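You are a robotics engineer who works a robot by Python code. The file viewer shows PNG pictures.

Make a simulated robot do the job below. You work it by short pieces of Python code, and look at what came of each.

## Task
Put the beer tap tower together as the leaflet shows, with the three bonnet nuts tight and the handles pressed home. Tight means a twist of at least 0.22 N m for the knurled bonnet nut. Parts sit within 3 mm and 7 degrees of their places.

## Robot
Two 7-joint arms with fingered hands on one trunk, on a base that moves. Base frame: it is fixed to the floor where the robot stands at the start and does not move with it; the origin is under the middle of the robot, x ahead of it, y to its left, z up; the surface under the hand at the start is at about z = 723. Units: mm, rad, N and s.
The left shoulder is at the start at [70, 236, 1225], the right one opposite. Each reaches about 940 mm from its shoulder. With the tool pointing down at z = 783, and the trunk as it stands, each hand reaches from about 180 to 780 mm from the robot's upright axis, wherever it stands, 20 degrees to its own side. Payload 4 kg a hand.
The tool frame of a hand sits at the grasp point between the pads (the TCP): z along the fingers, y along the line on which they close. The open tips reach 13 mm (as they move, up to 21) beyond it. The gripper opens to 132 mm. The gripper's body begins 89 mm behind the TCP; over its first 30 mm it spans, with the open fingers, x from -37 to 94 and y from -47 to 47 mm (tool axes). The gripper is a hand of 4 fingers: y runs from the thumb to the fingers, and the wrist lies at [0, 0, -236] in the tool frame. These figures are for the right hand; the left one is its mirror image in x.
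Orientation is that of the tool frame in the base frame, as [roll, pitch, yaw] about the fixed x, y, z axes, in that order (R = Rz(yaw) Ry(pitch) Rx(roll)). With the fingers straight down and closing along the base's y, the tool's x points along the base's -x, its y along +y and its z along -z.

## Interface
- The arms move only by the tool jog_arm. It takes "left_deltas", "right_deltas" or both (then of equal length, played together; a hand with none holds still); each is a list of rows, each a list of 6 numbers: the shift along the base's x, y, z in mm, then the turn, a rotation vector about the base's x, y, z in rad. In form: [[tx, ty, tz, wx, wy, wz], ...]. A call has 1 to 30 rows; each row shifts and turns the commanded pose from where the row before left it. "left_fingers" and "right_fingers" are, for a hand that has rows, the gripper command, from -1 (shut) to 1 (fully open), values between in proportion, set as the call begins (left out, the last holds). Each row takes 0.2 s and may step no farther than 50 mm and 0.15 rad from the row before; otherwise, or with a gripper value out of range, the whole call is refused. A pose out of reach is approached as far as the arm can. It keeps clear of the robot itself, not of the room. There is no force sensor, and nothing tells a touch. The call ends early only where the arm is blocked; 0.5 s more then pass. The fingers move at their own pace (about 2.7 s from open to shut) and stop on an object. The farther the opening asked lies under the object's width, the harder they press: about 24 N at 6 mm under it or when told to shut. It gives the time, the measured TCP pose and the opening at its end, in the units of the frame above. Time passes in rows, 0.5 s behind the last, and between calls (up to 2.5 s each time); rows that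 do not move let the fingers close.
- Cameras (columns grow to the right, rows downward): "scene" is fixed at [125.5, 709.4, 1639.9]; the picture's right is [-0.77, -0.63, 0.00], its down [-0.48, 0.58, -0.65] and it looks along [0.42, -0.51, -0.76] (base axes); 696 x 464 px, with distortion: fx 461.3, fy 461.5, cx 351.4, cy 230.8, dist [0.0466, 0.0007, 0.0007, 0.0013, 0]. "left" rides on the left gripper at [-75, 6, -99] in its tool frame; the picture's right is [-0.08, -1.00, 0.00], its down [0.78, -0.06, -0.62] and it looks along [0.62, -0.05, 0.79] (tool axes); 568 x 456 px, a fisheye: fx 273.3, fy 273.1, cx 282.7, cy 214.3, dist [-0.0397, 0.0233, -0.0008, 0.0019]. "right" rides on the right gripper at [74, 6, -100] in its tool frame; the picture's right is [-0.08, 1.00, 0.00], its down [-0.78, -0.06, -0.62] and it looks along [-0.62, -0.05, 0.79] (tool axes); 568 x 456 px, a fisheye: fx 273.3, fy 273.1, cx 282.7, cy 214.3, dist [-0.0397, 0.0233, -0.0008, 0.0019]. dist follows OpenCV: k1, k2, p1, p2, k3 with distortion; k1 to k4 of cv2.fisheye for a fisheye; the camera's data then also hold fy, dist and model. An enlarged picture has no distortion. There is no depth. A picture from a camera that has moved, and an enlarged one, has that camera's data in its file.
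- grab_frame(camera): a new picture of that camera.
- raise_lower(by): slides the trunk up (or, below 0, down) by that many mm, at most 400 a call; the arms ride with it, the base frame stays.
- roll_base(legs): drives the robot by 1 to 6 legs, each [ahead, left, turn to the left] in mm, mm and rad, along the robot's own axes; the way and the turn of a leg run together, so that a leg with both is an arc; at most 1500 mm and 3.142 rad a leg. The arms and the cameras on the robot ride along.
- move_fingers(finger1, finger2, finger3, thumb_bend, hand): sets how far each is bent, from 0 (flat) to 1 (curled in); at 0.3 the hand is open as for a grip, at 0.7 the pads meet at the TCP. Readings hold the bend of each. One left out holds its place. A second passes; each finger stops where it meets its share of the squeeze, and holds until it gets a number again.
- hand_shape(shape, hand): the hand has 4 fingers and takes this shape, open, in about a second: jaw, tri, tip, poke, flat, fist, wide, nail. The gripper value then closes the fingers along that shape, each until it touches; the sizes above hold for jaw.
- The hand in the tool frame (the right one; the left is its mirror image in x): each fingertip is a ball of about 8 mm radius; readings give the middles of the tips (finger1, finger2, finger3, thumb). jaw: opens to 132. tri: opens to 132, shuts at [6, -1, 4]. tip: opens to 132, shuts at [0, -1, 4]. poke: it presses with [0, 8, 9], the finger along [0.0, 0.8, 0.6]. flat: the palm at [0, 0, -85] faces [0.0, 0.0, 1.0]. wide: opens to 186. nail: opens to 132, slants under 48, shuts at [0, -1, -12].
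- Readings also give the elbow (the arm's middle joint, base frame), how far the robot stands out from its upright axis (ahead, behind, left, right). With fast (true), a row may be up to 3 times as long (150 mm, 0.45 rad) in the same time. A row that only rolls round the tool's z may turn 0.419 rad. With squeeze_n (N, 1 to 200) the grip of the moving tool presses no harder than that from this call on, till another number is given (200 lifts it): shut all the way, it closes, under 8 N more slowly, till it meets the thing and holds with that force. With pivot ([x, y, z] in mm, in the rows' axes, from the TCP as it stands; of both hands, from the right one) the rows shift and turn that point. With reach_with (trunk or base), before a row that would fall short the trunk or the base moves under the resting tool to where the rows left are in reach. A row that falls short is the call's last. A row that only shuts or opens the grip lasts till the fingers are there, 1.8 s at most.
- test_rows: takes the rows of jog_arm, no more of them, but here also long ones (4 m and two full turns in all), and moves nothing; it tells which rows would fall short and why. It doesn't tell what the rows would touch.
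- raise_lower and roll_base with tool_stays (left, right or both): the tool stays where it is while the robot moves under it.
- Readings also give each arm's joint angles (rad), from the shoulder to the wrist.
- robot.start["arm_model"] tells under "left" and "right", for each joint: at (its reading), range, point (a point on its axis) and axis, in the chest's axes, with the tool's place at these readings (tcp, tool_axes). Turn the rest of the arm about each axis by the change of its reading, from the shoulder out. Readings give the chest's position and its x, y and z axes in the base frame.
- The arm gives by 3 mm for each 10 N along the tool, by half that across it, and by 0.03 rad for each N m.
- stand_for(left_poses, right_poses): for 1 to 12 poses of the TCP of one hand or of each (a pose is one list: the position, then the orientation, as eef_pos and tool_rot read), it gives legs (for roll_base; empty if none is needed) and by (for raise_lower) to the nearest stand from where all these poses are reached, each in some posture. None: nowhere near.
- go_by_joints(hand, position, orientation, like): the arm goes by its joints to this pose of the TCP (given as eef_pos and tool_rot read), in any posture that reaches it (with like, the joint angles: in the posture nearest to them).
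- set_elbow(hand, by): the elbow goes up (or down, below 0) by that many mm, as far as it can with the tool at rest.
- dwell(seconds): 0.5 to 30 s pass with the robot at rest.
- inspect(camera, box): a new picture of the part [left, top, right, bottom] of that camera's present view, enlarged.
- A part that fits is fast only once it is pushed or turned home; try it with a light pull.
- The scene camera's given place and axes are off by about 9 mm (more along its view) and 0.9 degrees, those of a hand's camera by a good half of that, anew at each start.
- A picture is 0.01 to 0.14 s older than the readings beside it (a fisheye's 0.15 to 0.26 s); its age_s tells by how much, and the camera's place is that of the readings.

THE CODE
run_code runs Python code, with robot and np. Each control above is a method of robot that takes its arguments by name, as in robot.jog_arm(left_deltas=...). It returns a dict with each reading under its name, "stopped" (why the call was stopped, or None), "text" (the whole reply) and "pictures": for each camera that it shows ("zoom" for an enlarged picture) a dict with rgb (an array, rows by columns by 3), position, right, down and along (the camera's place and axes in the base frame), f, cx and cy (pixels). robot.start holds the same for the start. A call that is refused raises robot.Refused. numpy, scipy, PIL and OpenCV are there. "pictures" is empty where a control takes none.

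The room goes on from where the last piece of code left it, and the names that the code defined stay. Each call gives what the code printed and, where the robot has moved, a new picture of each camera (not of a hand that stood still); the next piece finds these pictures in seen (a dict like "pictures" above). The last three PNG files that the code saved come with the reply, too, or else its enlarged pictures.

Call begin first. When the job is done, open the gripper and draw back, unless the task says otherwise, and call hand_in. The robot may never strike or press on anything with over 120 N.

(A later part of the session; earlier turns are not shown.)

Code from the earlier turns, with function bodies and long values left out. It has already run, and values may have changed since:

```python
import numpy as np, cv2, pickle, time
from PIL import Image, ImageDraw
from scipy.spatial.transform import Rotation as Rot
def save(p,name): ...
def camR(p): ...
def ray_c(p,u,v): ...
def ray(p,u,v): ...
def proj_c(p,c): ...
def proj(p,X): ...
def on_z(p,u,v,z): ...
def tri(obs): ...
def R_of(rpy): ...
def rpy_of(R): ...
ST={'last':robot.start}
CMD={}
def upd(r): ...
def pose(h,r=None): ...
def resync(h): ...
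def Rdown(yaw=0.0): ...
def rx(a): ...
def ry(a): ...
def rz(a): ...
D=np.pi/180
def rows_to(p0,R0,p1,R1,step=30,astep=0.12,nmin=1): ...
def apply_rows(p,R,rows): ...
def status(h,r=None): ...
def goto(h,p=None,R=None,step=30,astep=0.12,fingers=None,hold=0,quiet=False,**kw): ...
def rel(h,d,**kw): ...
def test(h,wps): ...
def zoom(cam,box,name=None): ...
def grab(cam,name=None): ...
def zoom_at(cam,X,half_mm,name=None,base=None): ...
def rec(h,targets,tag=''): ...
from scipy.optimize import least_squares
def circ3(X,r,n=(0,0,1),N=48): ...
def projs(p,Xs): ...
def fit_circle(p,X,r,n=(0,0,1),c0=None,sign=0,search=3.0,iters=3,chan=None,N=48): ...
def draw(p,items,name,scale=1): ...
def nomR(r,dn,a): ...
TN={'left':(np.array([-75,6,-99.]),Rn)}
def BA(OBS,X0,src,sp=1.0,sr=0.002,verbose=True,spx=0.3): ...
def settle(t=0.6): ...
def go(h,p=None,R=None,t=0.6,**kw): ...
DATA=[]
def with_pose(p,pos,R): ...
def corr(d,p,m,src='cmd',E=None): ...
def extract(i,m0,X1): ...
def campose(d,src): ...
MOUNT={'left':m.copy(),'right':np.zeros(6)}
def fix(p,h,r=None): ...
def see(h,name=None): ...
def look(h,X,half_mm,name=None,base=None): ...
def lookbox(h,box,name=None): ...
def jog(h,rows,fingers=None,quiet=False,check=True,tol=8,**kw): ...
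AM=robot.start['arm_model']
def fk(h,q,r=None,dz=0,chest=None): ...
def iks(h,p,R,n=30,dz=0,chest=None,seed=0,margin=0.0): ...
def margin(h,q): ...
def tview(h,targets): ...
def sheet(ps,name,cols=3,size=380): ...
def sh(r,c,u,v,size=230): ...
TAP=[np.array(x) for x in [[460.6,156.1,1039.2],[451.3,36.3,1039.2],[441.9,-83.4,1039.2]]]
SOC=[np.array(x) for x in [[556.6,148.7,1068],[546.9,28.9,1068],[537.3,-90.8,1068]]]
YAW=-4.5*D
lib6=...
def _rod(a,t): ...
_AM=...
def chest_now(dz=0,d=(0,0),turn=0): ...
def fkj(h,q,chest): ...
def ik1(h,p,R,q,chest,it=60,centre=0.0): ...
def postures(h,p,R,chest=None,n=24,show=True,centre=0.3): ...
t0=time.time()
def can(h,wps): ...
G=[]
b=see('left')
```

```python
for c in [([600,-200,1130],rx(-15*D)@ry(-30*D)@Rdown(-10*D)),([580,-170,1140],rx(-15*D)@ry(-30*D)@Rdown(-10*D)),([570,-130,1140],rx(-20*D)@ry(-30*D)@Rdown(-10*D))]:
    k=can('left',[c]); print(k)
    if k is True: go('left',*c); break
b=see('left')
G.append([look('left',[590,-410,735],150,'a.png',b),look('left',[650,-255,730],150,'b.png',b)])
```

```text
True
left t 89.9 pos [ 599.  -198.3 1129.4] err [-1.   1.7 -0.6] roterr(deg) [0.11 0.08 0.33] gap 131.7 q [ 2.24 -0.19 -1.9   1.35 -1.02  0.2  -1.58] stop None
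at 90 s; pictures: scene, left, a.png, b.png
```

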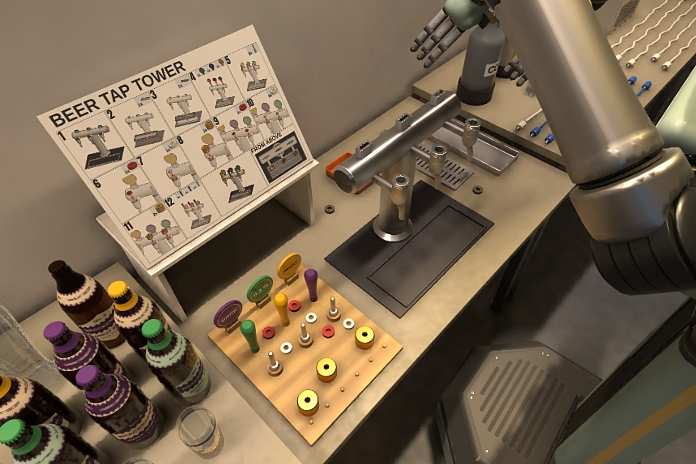

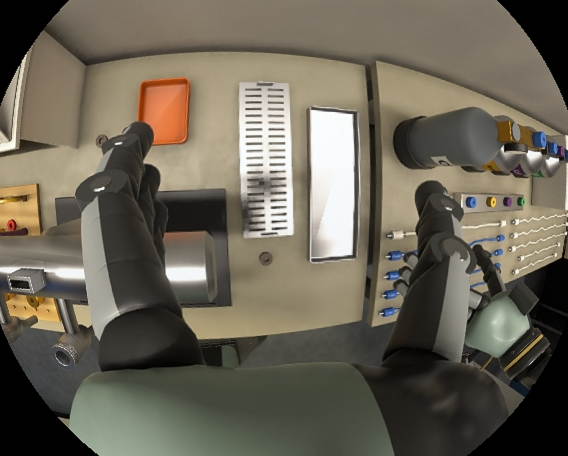

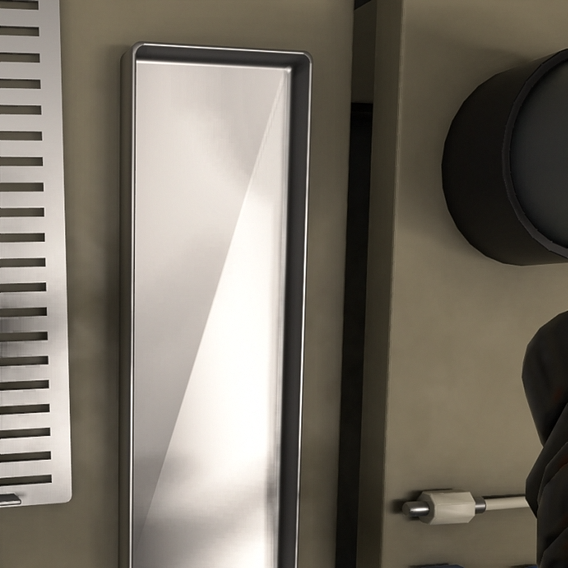

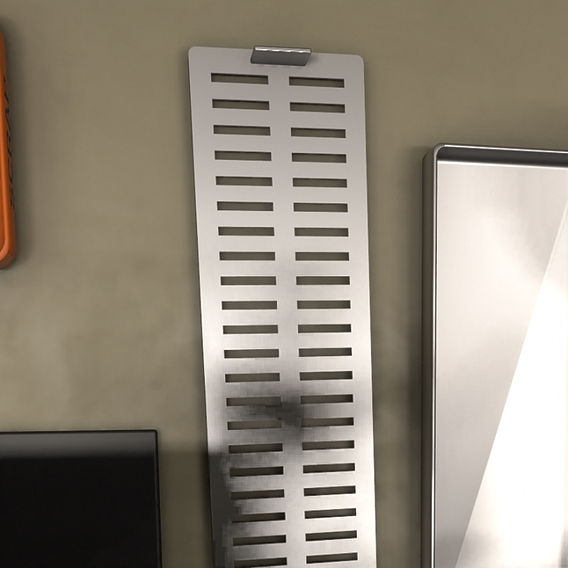

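```python
lib7=r'''
def projv(p,Xs):
    C=(np.asarray(Xs,float)-p['position'])@camR(p); f=p['f']; fy=p.get('fy',f); m=p.get('model')
    if m=='fisheye':
        r=np.maximum(np.hypot(C[...,0],C[...,1]),1e-9); t=np.arctan2(r,C[...,2]); k=p['dist']
        td=t*(1+k[0]*t**2+k[1]*t**4+k[2]*t**6+k[3]*t**8); x=td*C[...,0]/r; y=td*C[...,1]/r
    else:
        x=C[...,0]/C[...,2]; y=C[...,1]/C[...,2]
        if m=='radial':
            k1,k2,p1,p2,k3=p['dist']; r2=x*x+y*y; g=1+k1*r2+k2*r2*r2
            x,y=x*g+2*p1*x*y+p2*(r2+2*x*x), y*g+p1*(r2+2*y*y)+2*p2*x*y
    return np.stack([p['cx']+f*x,p['cy']+fy*y],-1)
def plane_view(p,O,eu,ev,ur,vr,s=3,tick=10,lab=50,gain=1.0,gamma=1.0,lines=()):
    """picture of plane through O; right=eu, up=ev; ranges in mm"""
    O,eu,ev=[np.array(a,float) for a in (O,eu,ev)]
    us=np.arange(ur[0],ur[1]+1e-6,1/s); vs=np.arange(vr[1],vr[0]-1e-6,-1/s)
    X=O+us[None,:,None]*eu+vs[:,None,None]*ev; P=projv(p,X).astype(np.float32)
    a=cv2.remap(p['rgb'].astype(np.uint8),P[...,0],P[...,1],cv2.INTER_CUBIC)
    a=np.clip(255*(a/255.*gain)**gamma,0,255).astype(np.uint8)
    im=Image.fromarray(a); d=ImageDraw.Draw(im); W,H=im.size
    for u in np.arange(np.ceil(ur[0]/tick)*tick,ur[1]+.01,tick):
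        x=(u-ur[0])*s; big=abs(u/lab-round(u/lab))<1e-6; d.line([x,0,x,10 if big else 5],fill=(0,255,255)); d.line([x,H-(10 if big else 5),x,H],fill=(0,255,255))
        if big: d.text((x+2,10),'%g'%u,fill=(0,255,255))
    for v in np.arange(np.ceil(vr[0]/tick)*tick,vr[1]+.01,tick):
        y=(vr[1]-v)*s; big=abs(v/lab-round(v/lab))<1e-6; d.line([0,y,10 if big else 5,y],fill=(0,255,255)); d.line([W-(10 if big else 5),y,W,y],fill=(0,255,255))
        if big: d.text((12,y-5),'%g'%v,fill=(0,255,255))
    for L in lines:
        pts=[((u-ur[0])*s,(vr[1]-v)*s) for u,v in L]
        for (x0,y0),(x1,y1) in zip(pts[:-1],pts[1:]):
            n=max(int(np.hypot(x1-x0,y1-y0)/4),1)
            for t in np.arange(n)/n: d.point([round(x0+t*(x1-x0)),round(y0+t*(y1-y0))],fill=(0,255,0))
    return im
def top(p,O,yaw,ur,vr,**kw):
    """up = local x (yaw), right = local -y"""
    return plane_view(p,O,rz(yaw)@[0,-1,0],rz(yaw)@[1,0,0],ur,vr,**kw)
def cat(ims,name,vert=False):
    ims=[i if isinstance(i,Image.Image) else Image.fromarray(i['rgb'].astype(np.uint8)) for i in ims]
    W=max(i.width for i in ims) if vert else sum(i.width+4 for i in ims); H=sum(i.height+4 for i in ims) if vert else max(i.height for i in ims)
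    o=Image.new('RGB',(W,H)); k=0
    for i in ims:
        o.paste(i,(0,k) if vert else (k,0)); k+=(i.height if vert else i.width)+4
    if name: o.save(name)
    return o
def rect(a,b): return [(-a,-b),(a,-b),(a,b),(-a,b),(-a,-b)]
'''
open('lib7.py','w').write(lib7); exec(lib7)
G.append([lookbox('left',[290,98,380,272]),lookbox('left',[225,72,305,245])])
o=lambda p,u,v:(p,u,v)
print('tray far-left top',tri([o(G[0][0],102,219),o(G[1][0],134,43)]))
print('tray far-right top',tri([o(G[0][0],229,191),o(G[1][0],311,53)]))
print('grid far-left',tri([o(G[0][1],122,170),o(G[1][1],188,46)]))
print('grid far-right',tri([o(G[0][1],258,135),o(G[1][1],364,55)]))
print('tab',tri([o(G[0][1],173,153),o(G[1][1],254,47)]),tri([o(G[0][1],216,143),o(G[1][1],311,51)]))
print('tab base',tri([o(G[0][1],169,168),o(G[1][1],251,62)]),tri([o(G[0][1],212,157),o(G[1][1],305,66)]))
cat([top(G[2][0],[590,-410,745],0,(-70,70),(-170,170),s=2.5),top(G[2][1],[650,-250,728],0,(-70,70),(-170,170),s=2.5),top(G[0][1],[650,-250,728],0,(-70,70),(-170,170),s=2.5)],'a.png')
```

```text
tray far-left top (array([ 734.92, -339.69,  761.98]), [0.64, 0.64])
tray far-right top (array([ 725.53, -440.72,  765.72]), [1.17, 1.17])
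grid far-left (array([ 792.56, -208.46,  749.58]), [0.49, 0.49])
grid far-right (array([ 790.74, -308.31,  739.62]), [0.43, 0.43])
tab (array([ 783.1 , -240.57,  772.83]), [0.59, 0.59]) (array([ 785.53, -273.09,  760.66]), [0.36, 0.36])
tab base (array([ 786.25, -242.5 ,  743.59]), [0.45, 0.45]) (array([ 779.97, -270.39,  754.59]), [0.46, 0.46])
at 90 s; pictures: a.png
```

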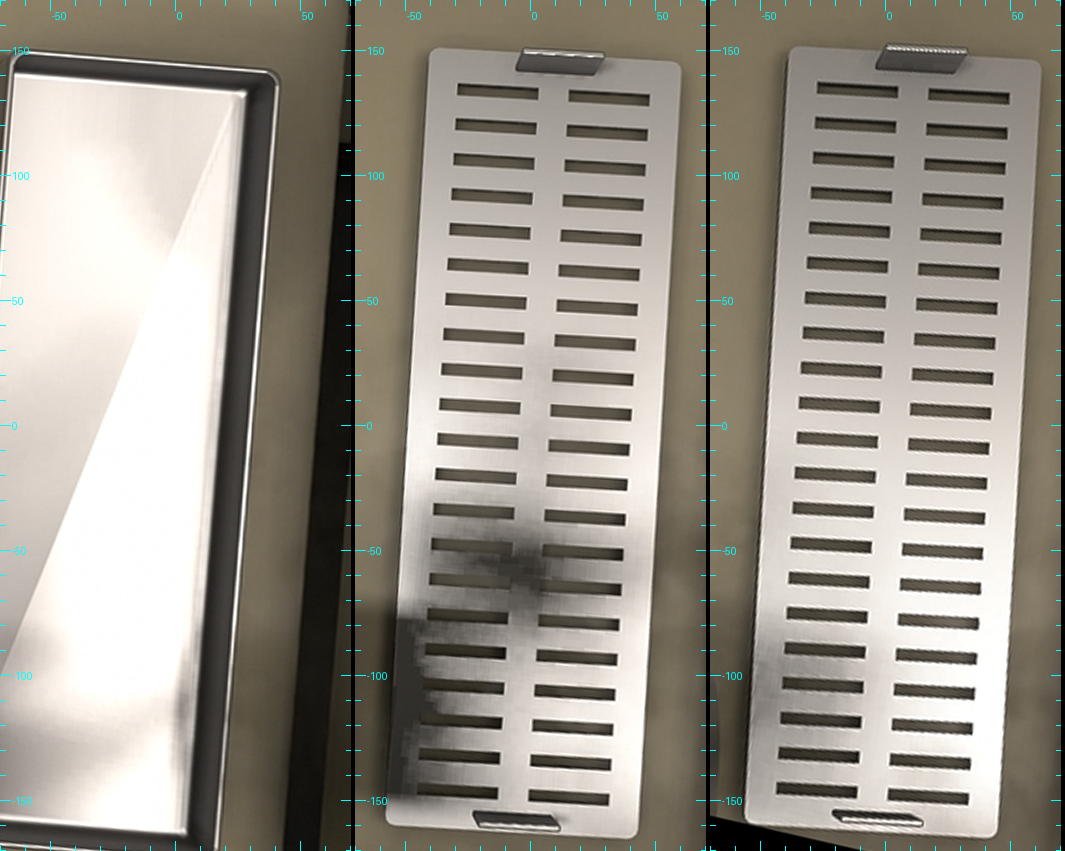

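```python
goto('left',[540,-50,1160],ry(-25*D)@Rdown(-10*D))
goto('left',[480,150,1160],ry(-20*D)@Rdown(0*D))
goto('left',[400,300,1100],ry(-15*D)@Rdown(45*D))
c=([350,290,960],ry(-15*D)@Rdown(70*D)); print(can('left',[c]))
go('left',*c)
b=see('left')
M=[look('left',[450,36,727],220,'a.png',b), look('left',[450,36,990],130,'b.png',b)]
```

```text
left t 91.5 pos [ 539.6  -49.3 1163.1] err [-0.4  0.7  3.1] roterr(deg) [-0.06  0.03  0.23] gap 131.7 q [ 2.42  0.05 -1.87  1.69 -1.24  0.37 -1.67] stop None
left t 93.3 pos [ 481.   149.2 1161. ] err [ 1.  -0.8  1. ] roterr(deg) [-0.14  0.    0.21] gap 131.7 q [ 2.58  0.61 -1.99  2.16 -1.25  0.43 -1.64] stop None
left t 95.3 pos [ 398.5  300.5 1099.8] err [-1.5  0.5 -0.2] roterr(deg) [0.18 0.11 0.15] gap 131.7 q [ 2.71  1.13 -2.15  2.44 -1.46  0.4  -1.13] stop None
left hand would fall short: row 1 (row 1: joint 4, 5 at its end (1 is at the shoulder); short by 115.0 mm and 0.349 rad; the last pose is in reach with the trunk moved by 150.0 mm; with reach_with the robot looks for a place from which the rows are in reach)
Traceback (most recent call last):
  File "code31", line 6, in <module>
    go('left',*c)
    ~~^^^^^^^^^^^
  File "code12", line 5, in go
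    goto(h,p,R,quiet=True,**kw); settle(t); status(h)
    ~~~~^^^^^^^^^^^^^^^^^^^^^^^
RuntimeError: not moved: left hand would fall short: row 2, 3, 4, 5 (row 2: joint 4, 5 at its end (1 is at the shoulder); short by 26.0 mm and 0.07 rad; the last pose is in reach with the trunk moved by 150.0 mm; with reach_with the robot looks for a place from which the rows are in reach)
left fingertips at the last pose, as now bent (base frame): [[290.0, 337.0, 940.0], [282.0, 315.0, 938.0], [275.0, 293.0, 936.0], [418.0, 264.0, 975.0]]
at 95 s; pictures: scene, left
```

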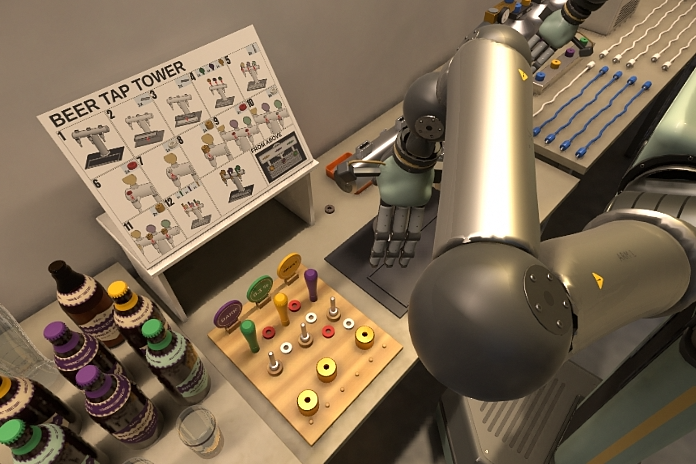

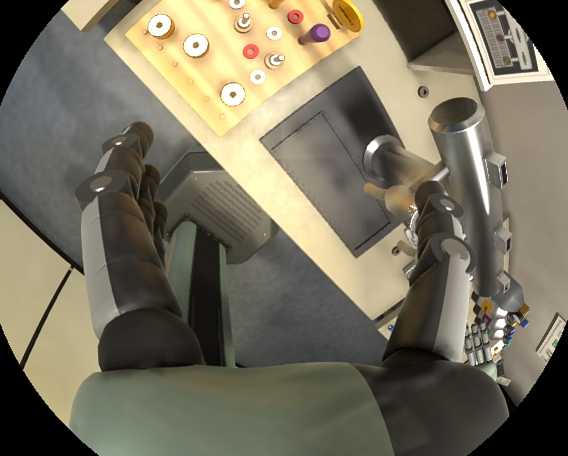

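```python
settle()
b=see('left')
M=[lookbox('left',[250,55,410,265],'a.png')]
c=([440,330,950],Rdown(90*D)); print(can('left',[([440,350,1080],Rdown(70*D)),c]))
goto('left',[440,350,1080],Rdown(70*D))
go('left',*c)
b=see('left')
M.append(look('left',[450,36,727],170,'b.png',b)); SP=[look('left',[450,100,1000],90,'c.png',b)]
```

```text
True
left t 97.4 pos [ 438.4  350.6 1080.1] err [-1.6  0.6  0.1] roterr(deg) [0.06 0.32 0.22] gap 131.7 q [ 2.61  0.99 -2.35  2.05 -1.47  0.52 -1.05] stop None
left t 99.5 pos [439.3 330.7 949.3] err [-0.7  0.7 -0.7] roterr(deg) [0.06 0.32 0.16] gap 131.7 q [ 2.28  1.02 -2.35  2.13 -1.26  0.22 -0.57] stop None
at 100 s; pictures: scene, left, a.png, b.png, c.png
```

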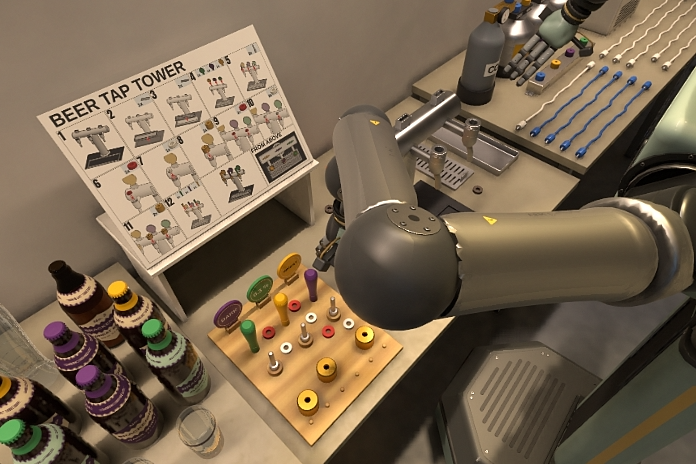

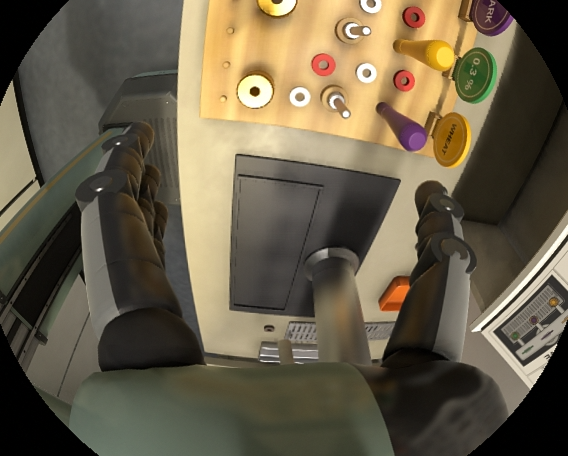

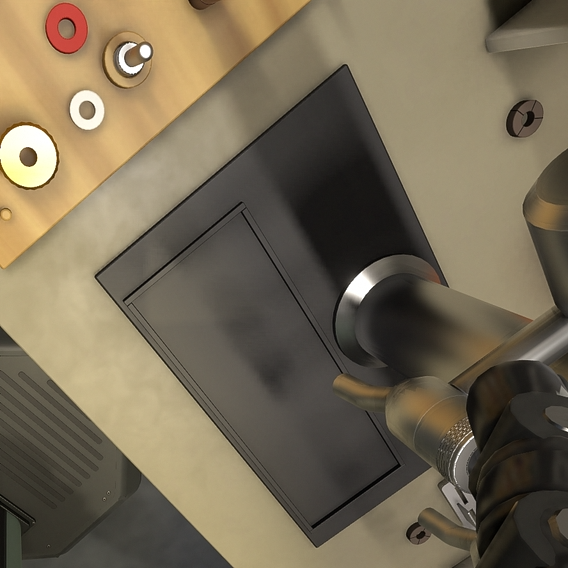

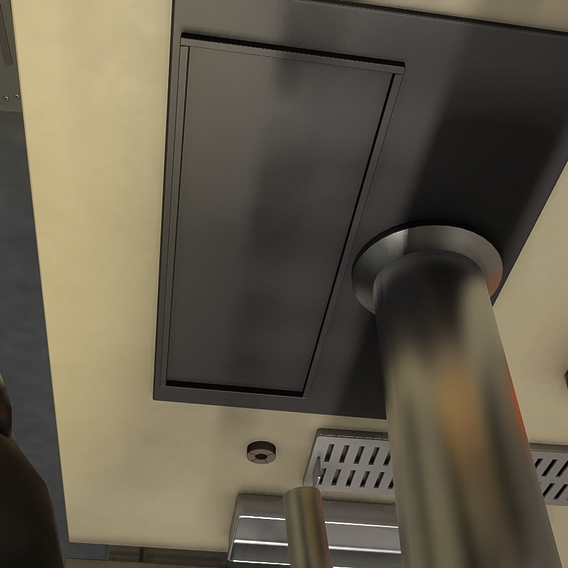

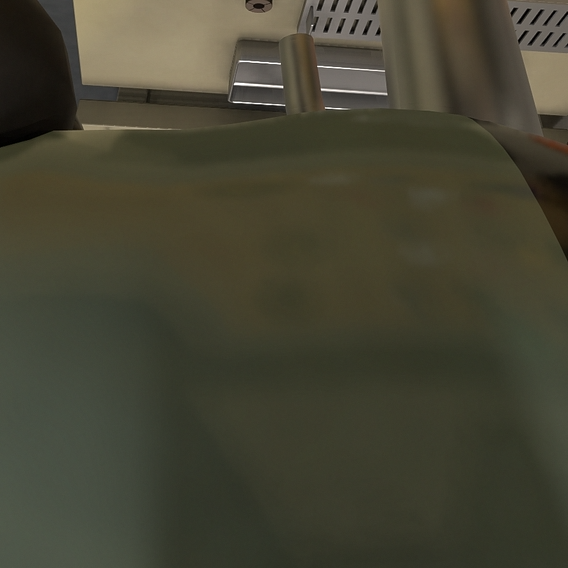

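```python
print('rim outer NL',tri([o(M[0],123,301),o(M[1],181,37)]),'rim outer FL',tri([o(M[0],243,203),o(M[1],405,66)]))
print('mat NL',tri([o(M[0],95,277),o(b,235,155)]),'mat NR',tri([o(M[0],316,547),o(M[1],153,400)]))
print('inner FR',tri([o(M[0],401,466),o(M[1],303,397)]),'inner NR',tri([o(M[0],312,528),o(M[1],166,386)]))
print('spout L',tri([o(M[0],337,385),o(M[1],301,493)]))
S1=lookbox('left',[250,315,320,370],'b.png')
MC=np.array([425,38,731.])
cat([top(M[0],MC,YAW,(-200,200),(-90,180),s=2.5,gamma=.6),top(M[1],MC,YAW,(-200,200),(-90,180),s=2.5,gamma=.6)],'a.png',True)
```

```text
rim outer NL (array([382.4 , 208.44, 732.57]), [0.66, 0.66]) rim outer FL (array([503.74, 196.18, 727.83]), [0.81, 0.81])
mat NL (array([378.34, 236.83, 725.81]), [0.15, 0.15]) mat NR (array([ 348.46, -144.96,  729.75]), [0.96, 0.96])
inner FR (array([ 472.96, -128.36,  731.55]), [1.17, 1.17]) inner NR (array([ 361.23, -112.89,  736.16]), [1.27, 1.27])
spout L (array([447.39, 159.61, 943.24]), [1.73, 1.73])
at 100 s; pictures: b.png, a.png
```

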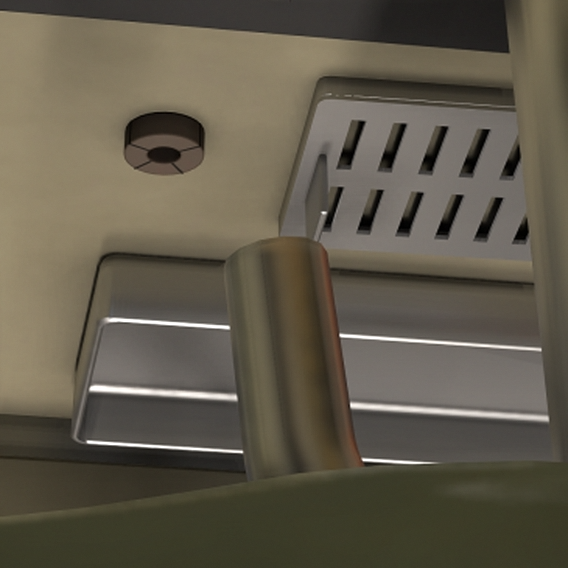

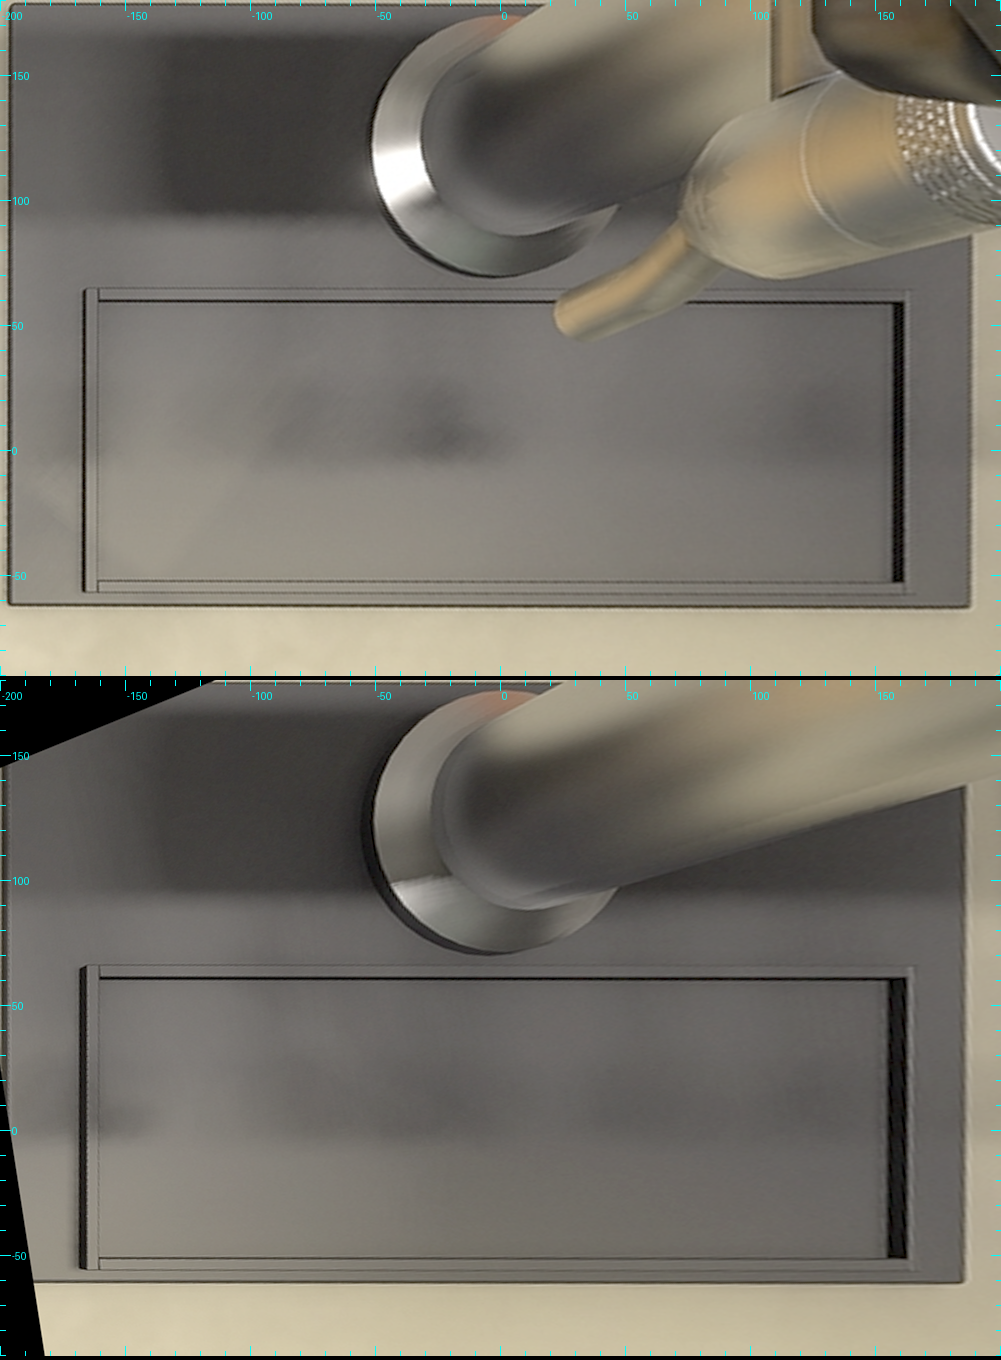

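```python
RC=np.array([429.4,37.6,727.])
save(G[2][0],'a.png'); save(G[2][1],'b.png')
S2=lookbox('left',[300,310,410,370],'c.png')
```

```text
at 100 s; pictures: a.png, b.png, c.png
```

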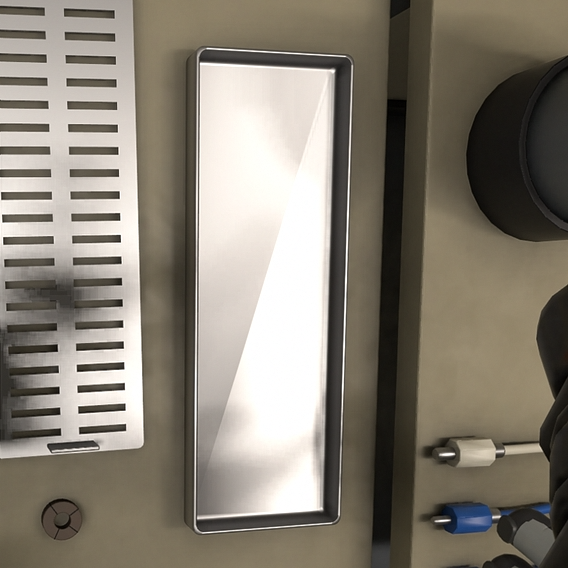

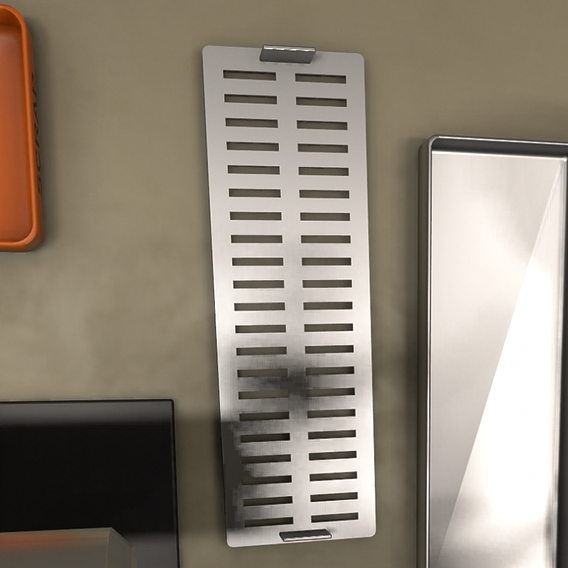

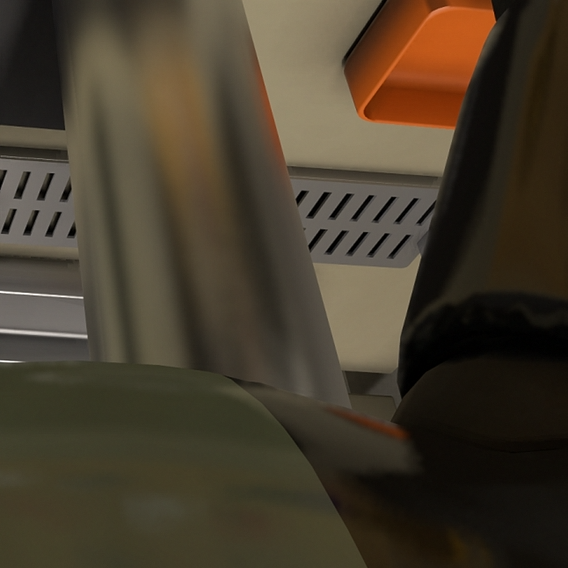

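```python
T,Gr=G[2]
print('tray NL top',tri([o(T,195,533),o(S1,101,318)]),'NR top',tri([o(T,339,523),o(S1,75,441)]))
print('tray NL bottom',tri([o(T,184,526),o(S1,100,253)]))
print('grid NL top',tri([o(Gr,226,547),o(S1,316,97)]),'NR',tri([o(Gr,376,537),o(S1,278,245)]))
print('tab base L',tri([o(Gr,279,531),o(S1,324,150)]),'tab top L',tri([o(Gr,282,541),o(S1,325,213)]))
print('grid FR',tri([o(Gr,365,54),o(S2,409,268)]))
print('old ring',tri([o(T,62,521),o(S1,164,155)]))
for z in (752,):
    C=np.array([on_z(T,*uv,z) for uv in [(195,534),(340,523),(353,57),(197,46)]]); print(C,C.mean(0))
for z in (734,):
    C=np.array([on_z(Gr,*uv,z) for uv in [(226,547),(377,537),(365,54),(202,45)]]); print(C,C.mean(0))
```

```text
tray NL top (array([ 425.1 , -319.43,  745.73]), [0.56, 0.56]) NR top (array([ 416.85, -425.05,  746.71]), [1.16, 1.16])
tray NL bottom (array([ 423.34, -318.47,  723.46]), [0.47, 0.47])
grid NL top (array([ 490.97, -191.18,  730.3 ]), [0.04, 0.04]) NR (array([ 485.57, -291.96,  731.01]), [1.17, 1.17])
tab base L (array([ 496.88, -226.99,  729.17]), [0.12, 0.12]) tab top L (array([ 495.69, -225.53,  751.25]), [0.98, 0.98])
grid FR (array([ 795.94, -310.59,  729.88]), [1.73, 1.73])
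old ring (array([ 442.91, -231.53,  730.87]), [0.85, 0.85])
[[ 426.08 -317.65  752.  ]
 [ 417.52 -423.51  752.  ]
 [ 728.86 -447.93  752.  ]
 [ 738.74 -342.23  752.  ]] [ 577.8  -382.83  752.  ]
[[ 491.75 -191.02  734.  ]
 [ 485.01 -292.25  734.  ]
 [ 792.76 -309.98  734.  ]
 [ 798.84 -209.5   734.  ]] [ 642.09 -250.69  734.  ]
at 100 s; pictures: none, as the robot has not moved
```

```python
print('table edge',on_z(M[1],10,0,723),on_z(M[1],68,545,723))
goto('left',[480,420,1000],Rdown(60*D))
GC=np.array([642.3,-250.9,730.])
cand=[([520,-330,960],ry(-10*D)@Rdown(0)),
([560,-330,900],Rdown(10*D)),
([600,-330,900],ry(10*D)@Rdown(30*D)),
([620,-340,900],Rdown(70*D)),
([600,-340,920],rx(20*D)@ry(-15*D)@Rdown(100*D)),
([600,-330,920],ry(-30*D)@Rdown(150*D)),
([600,-330,1050],ry(-30*D)@Rdown(150*D)),
]
for i in range(len(cand)): print(i,can('right',cand[:i+1]))
print(ST['last']['right_joint angles'])
```

```text
table edge [293.34 218.15 723.  ] [ 237.91 -457.7   723.  ]
left t 101.3 pos [479.7 419.9 999.8] err [-0.3 -0.1 -0.2] roterr(deg) [-0.01  0.44  0.08] gap 131.7 q [ 2.4   1.06 -2.41  1.84 -1.4   0.34 -1.45] stop None
0 True
1 True
2 True
3 True
4 True
5 True
6 True
[2.51, 1.552, -2.299, 2.162, -1.379, -0.113, 0.597]
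at 101 s; pictures: scene, left
```

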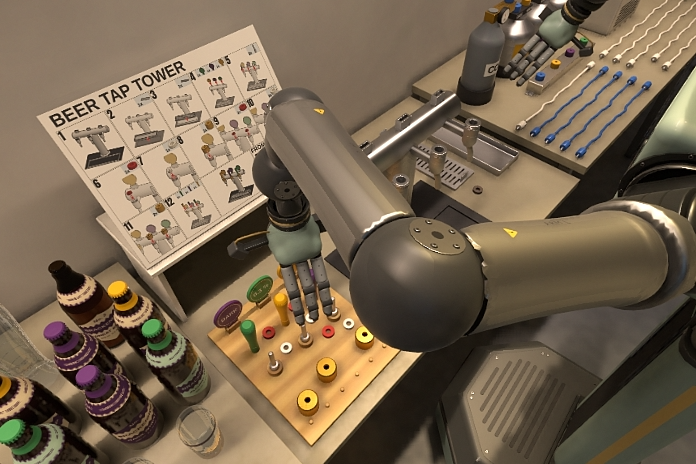

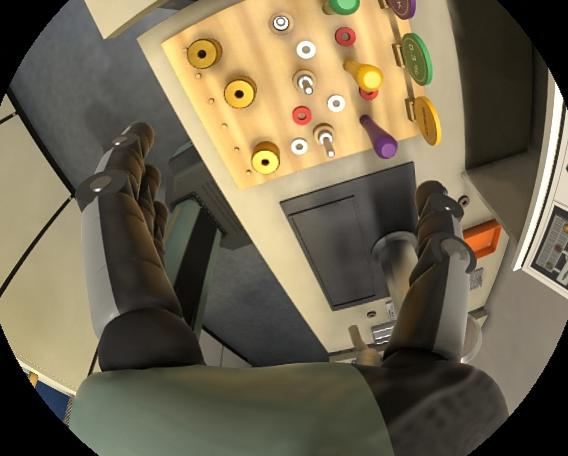

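```python
nR=len(DATA)
for p,R in cand:
    go('right',p,R); rec('right',[(GC,170)])
sheet([d['zs'][0] for d in DATA[nR:]],'a.png',4,350)
```

```text
right t 103.4 pos [ 518.8 -330.7  961.4] err [-1.2 -0.7  1.4] roterr(deg) [-0.03  0.2   0.14] gap 131.9 q [ 2.17  1.   -2.21  1.99 -1.23  0.1   0.93] stop None
right t 105.7 pos [ 559.  -331.2  900. ] err [-1.  -1.2  0. ] roterr(deg) [0.   0.18 0.23] gap 131.9 q [ 1.97  0.78 -2.24  1.63 -1.18  0.26  0.63] stop None
right t 107.7 pos [ 599.7 -330.7  900.5] err [-0.3 -0.7  0.5] roterr(deg) [ 0.06 -0.03  0.13] gap 131.9 q [ 1.9   0.51 -2.36  1.19 -1.24  0.59  0.08] stop None
right t 109.9 pos [ 619.1 -342.1  900.7] err [-0.9 -2.1  0.7] roterr(deg) [-0.17  0.03  0.11] gap 131.9 q [ 1.92  0.64 -2.28  1.34 -1.15  0.38 -0.54] stop None
right t 112.1 pos [ 600.4 -342.   919.8] err [ 0.4 -2.  -0.2] roterr(deg) [ 0.05  0.04 -0.08] gap 131.9 q [ 1.94  1.09 -2.15  1.66 -0.88  0.28 -1.07] stop None
right t 115.2 pos [ 599.  -332.4  920.7] err [-1.  -2.4  0.7] roterr(deg) [ 0.03 -0.1   0.04] gap 131.9 q [ 1.94  1.07 -2.15  1.97 -0.92 -0.33 -1.81] stop None
right t 117.4 pos [ 598.7 -332.  1049.9] err [-1.3 -2.  -0.1] roterr(deg) [ 0.03 -0.1   0.04] gap 131.9 q [ 2.2   1.06 -2.04  1.98 -1.2  -0.1  -1.73] stop None
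at 117 s; pictures: scene, right, a.png
```

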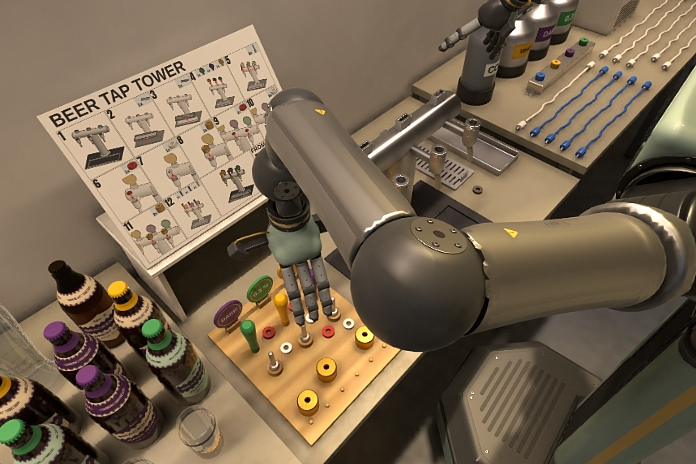

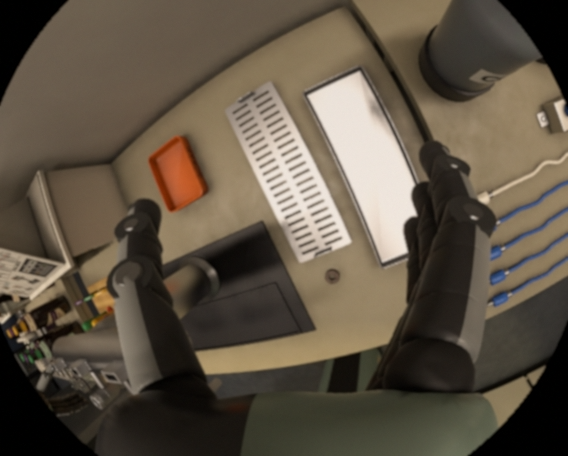

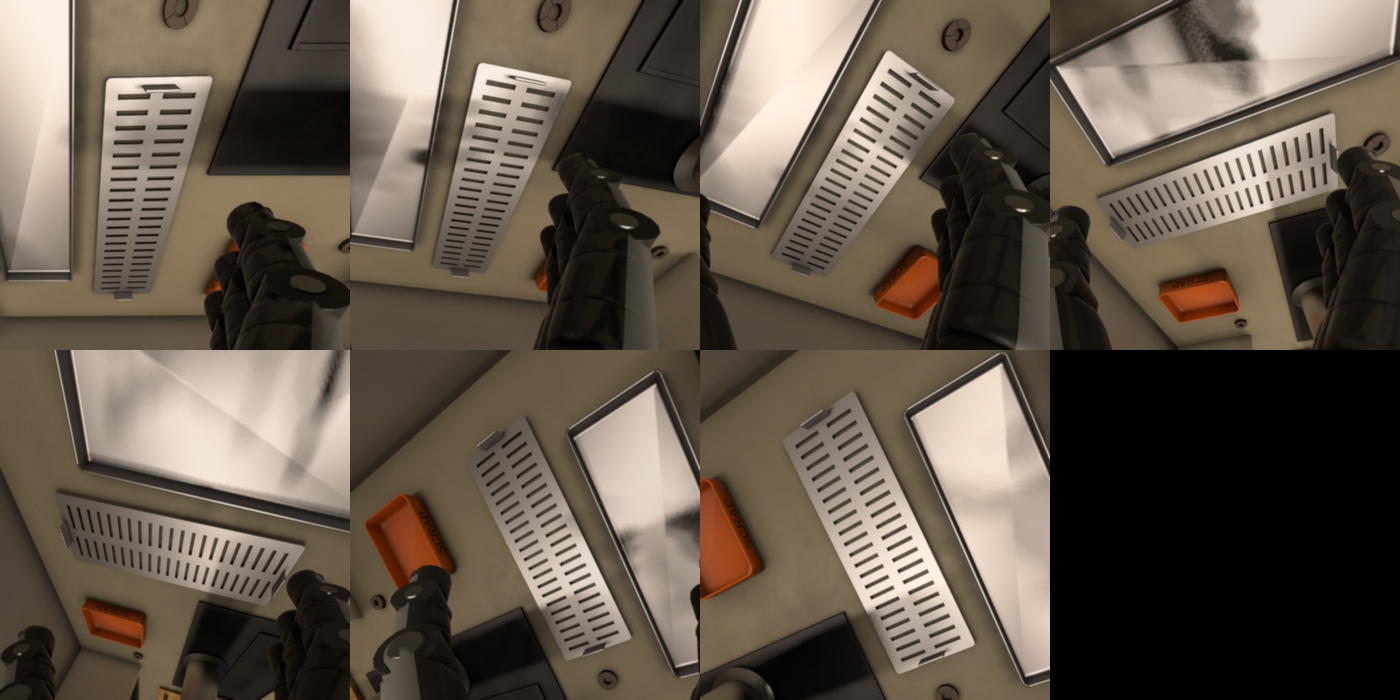

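```python
GY=-3.4*D
def gpt(a,b,C=None,yaw=None): return (GC if C is None else C)+rz(GY if yaw is None else yaw)@np.array([a,b,0.])
dR=DATA[nR:]
TN['right']=(np.mean([d['meas'][1].T@(d['base']['position']-d['meas'][0]) for d in dR],0),Rot.from_matrix([d['meas'][1].T@camR(d['base']) for d in dR]).mean().as_matrix()); print(TN['right'][0])
cor={'NL':gpt(-155,50.5),'NR':gpt(-155,-50.5),'FL':gpt(155,50.5),'FR':gpt(155,-50.5)}
mm={0:dict(NL=(213,75),NR=(106,77),FL=(152,293),FR=(94,293)),2:dict(NL=(956,98),NR=(889,50),FL=(826,276),FR=(771,260)),3:dict(NR=(1335,112),FR=(1097,198),FL=(1130,249)),4:dict(NR=(305,545),FR=(55,491),FL=(70,555),NL=(270,606)),5:dict(FR=(524,415),FL=(466,456),NR=(632,640),NL=(567,661)),6:dict(FR=(853,391),FL=(782,437),NR=(976,646),NL=(897,676))}
ob=[(dR[i],cor[k],((u%350+.5)*568/350-.5,(v%350+.5)*568/350-.5)) for i in mm for k,(u,v) in mm[i].items()]
s=least_squares(lambda m:np.concatenate([proj(corr(d,d['zs'][0],m,'avg'),X)-uv for d,X,uv in ob]),np.zeros(6)); mR=s.x; print(mR[:3],mR[3:]/D,np.std(s.fun))
def slots(p,C=None,yaw=None,tol=3):
    C=GC if C is None else C; yaw=GY if yaw is None else yaw
    s_=4; ur=(-60,60); vr=(-160,160)
    im=np.array(plane_view(p,C,rz(yaw)@[0,-1,0],rz(yaw)@[1,0,0],ur,vr,s=s_,tick=1000,lab=1000)).astype(float).mean(2); out={}
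    for i in range(-10,11):
        for j in (-1,1):
            a,b_=14.0*i,22.2*j
            for it in range(3):
                x=int(round((-b_-ur[0])*s_)); y=int(round((vr[1]-a)*s_)); w=im[y-7*s_:y+7*s_+1,x-21*s_:x+21*s_+1]
                if w.shape!=(14*s_+1,42*s_+1): w=None;break
                hi,lo=np.percentile(w,75),np.percentile(w,8); k=np.clip((hi-w)/(hi-lo+1e-6),0,1); k=np.clip((k-.3)/.4,0,1)
                yy,xx=np.mgrid[:w.shape[0],:w.shape[1]]; cy_,cx_=(k*yy).sum()/k.sum(),(k*xx).sum()/k.sum()
                b_=-((x-21*s_+cx_)/s_+ur[0]); a=vr[1]-(y-7*s_+cy_)/s_
            if w is None: continue
            area=k.sum()/s_**2; sx=np.sqrt((k*(xx-cx_)**2).sum()/k.sum())/s_; sy=np.sqrt((k*(yy-cy_)**2).sum()/k.sum())/s_
            if hi-lo>25 and 8.7<sx<10.1 and sy<2.0 and abs(a-14*i)<tol and abs(b_-22.2*j)<tol: out[(i,j)]=gpt(a,b_,C,yaw)
    return out
sl=slots(G[2][1]); print(len(sl))
A=np.array([[1,i,j] for i,j in sl]); B=np.array(list(sl.values())); co=np.linalg.lstsq(A,B,rcond=None)[0]; print(co,np.std(A@co-B,0))
OBR=[];XR={}
for n,d in enumerate(dR):
    p=corr(d,d['zs'][0],mR,'avg'); sl=slots(p); print(n,len(sl),end=';')
    for k,X in sl.items():
        if k[0]%3==0 or abs(k[0])==10: OBR.append((nR+n,k,proj(p,X))); XR[k]=np.array([1,*k])@co
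from collections import Counter
cn=Counter(o_[1] for o_ in OBR); OBR=[o_ for o_ in OBR if cn[o_[1]]>=3]
m,X,E=BA(OBR,XR,'avg',sp=0.5,sr=0.0015,spx=0.4)
print(np.array([X[k]-XR[k] for k in X]).mean(0),np.array([X[k]-XR[k] for k in X]).std(0))
```

```text
[ 73.76   6.11 -99.54]
[-0.11  6.28 -2.99] [ 0.96 -0.02 -0.22] 3.8375332398329265
29
[[ 642.28 -250.82  730.  ]
 [  13.94   -0.81   -0.  ]
 [   1.28   22.09   -0.  ]] [0.03 0.09 0.  ]
0 39;1 6;2 8;3 41;4 42;5 39;6 37;avg cost 15.3 mount [-1.23 -0.45 -2.62] [ 0.31  0.11 -0.01] sd [0.9  0.99 1.67] [0.13 0.18 0.27] pxrms 0.17275315750268005
   19 [ 0.23 -0.05  0.13] [ 0.   -0.05 -0.01]
   20 [-0.22  0.04 -0.03] [0.01 0.04 0.01]
   21 [-0.01 -0.11 -0.06] [-0.02  0.01 -0.01]
   22 [-0.05  0.16  0.19] [ 0.04  0.   -0.05]
   23 [-0.25 -0.29  0.13] [-0.04 -0.01  0.03]
   24 [ 0.16  0.11 -0.57] [-0.01 -0.    0.03]
   25 [0.13 0.11 0.04] [ 0.02 -0.02 -0.01]
[ 1.02 -2.63 -0.98] [0.13 0.31 0.3 ]
at 117 s; pictures: none, as the robot has not moved
```

```python
mR=m.copy(); MOUNT['right']=mR
n2=len(DATA)
cand=[([540,-200,1180],ry(-30*D)@Rdown(150*D)),([500,-60,1160],ry(-25*D)@Rdown(160*D))]
for i in range(len(cand)): print(i,can('right',cand[:i+1]))
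goto('right',[580,-330,1180],ry(-30*D)@Rdown(150*D))
RV=[]
for p,R in cand:
    go('right',p,R); v=tview('right',[(x,35) for x in TAP]+[(x,35) for x in SOC]); RV.append(v)
sheet([draw(v['zs'][k],[circ3(TAP[k],10),circ3(TAP[k],15.5)] if k<3 else [SOC[k-3]],None) if v['zs'][k] else None for v in RV for k in range(6)],'a.png',6,230)
```

```text
0 True
1 True
right t 118.8 pos [ 579.7 -332.1 1179.6] err [-0.3 -2.1 -0.4] roterr(deg) [ 0.06 -0.05  0.04] gap 131.9 q [ 2.54  0.99 -2.09  1.92 -1.35  0.17 -1.73] stop None
right t 121.4 pos [ 538.1 -199.8 1180.1] err [-1.9  0.2  0.1] roterr(deg) [ 0.03 -0.1   0.04] gap 131.9 q [ 2.56  0.73 -2.02  2.12 -1.28  0.22 -1.28] stop None
right t 123.6 pos [ 496.4  -59.8 1161.1] err [-3.6  0.2  1.1] roterr(deg) [ 0.04 -0.11 -0.26] gap 131.9 q [ 2.5   0.37 -1.89  2.07 -1.24  0.34 -1.1 ] stop None
at 124 s; pictures: scene, right, a.png
```

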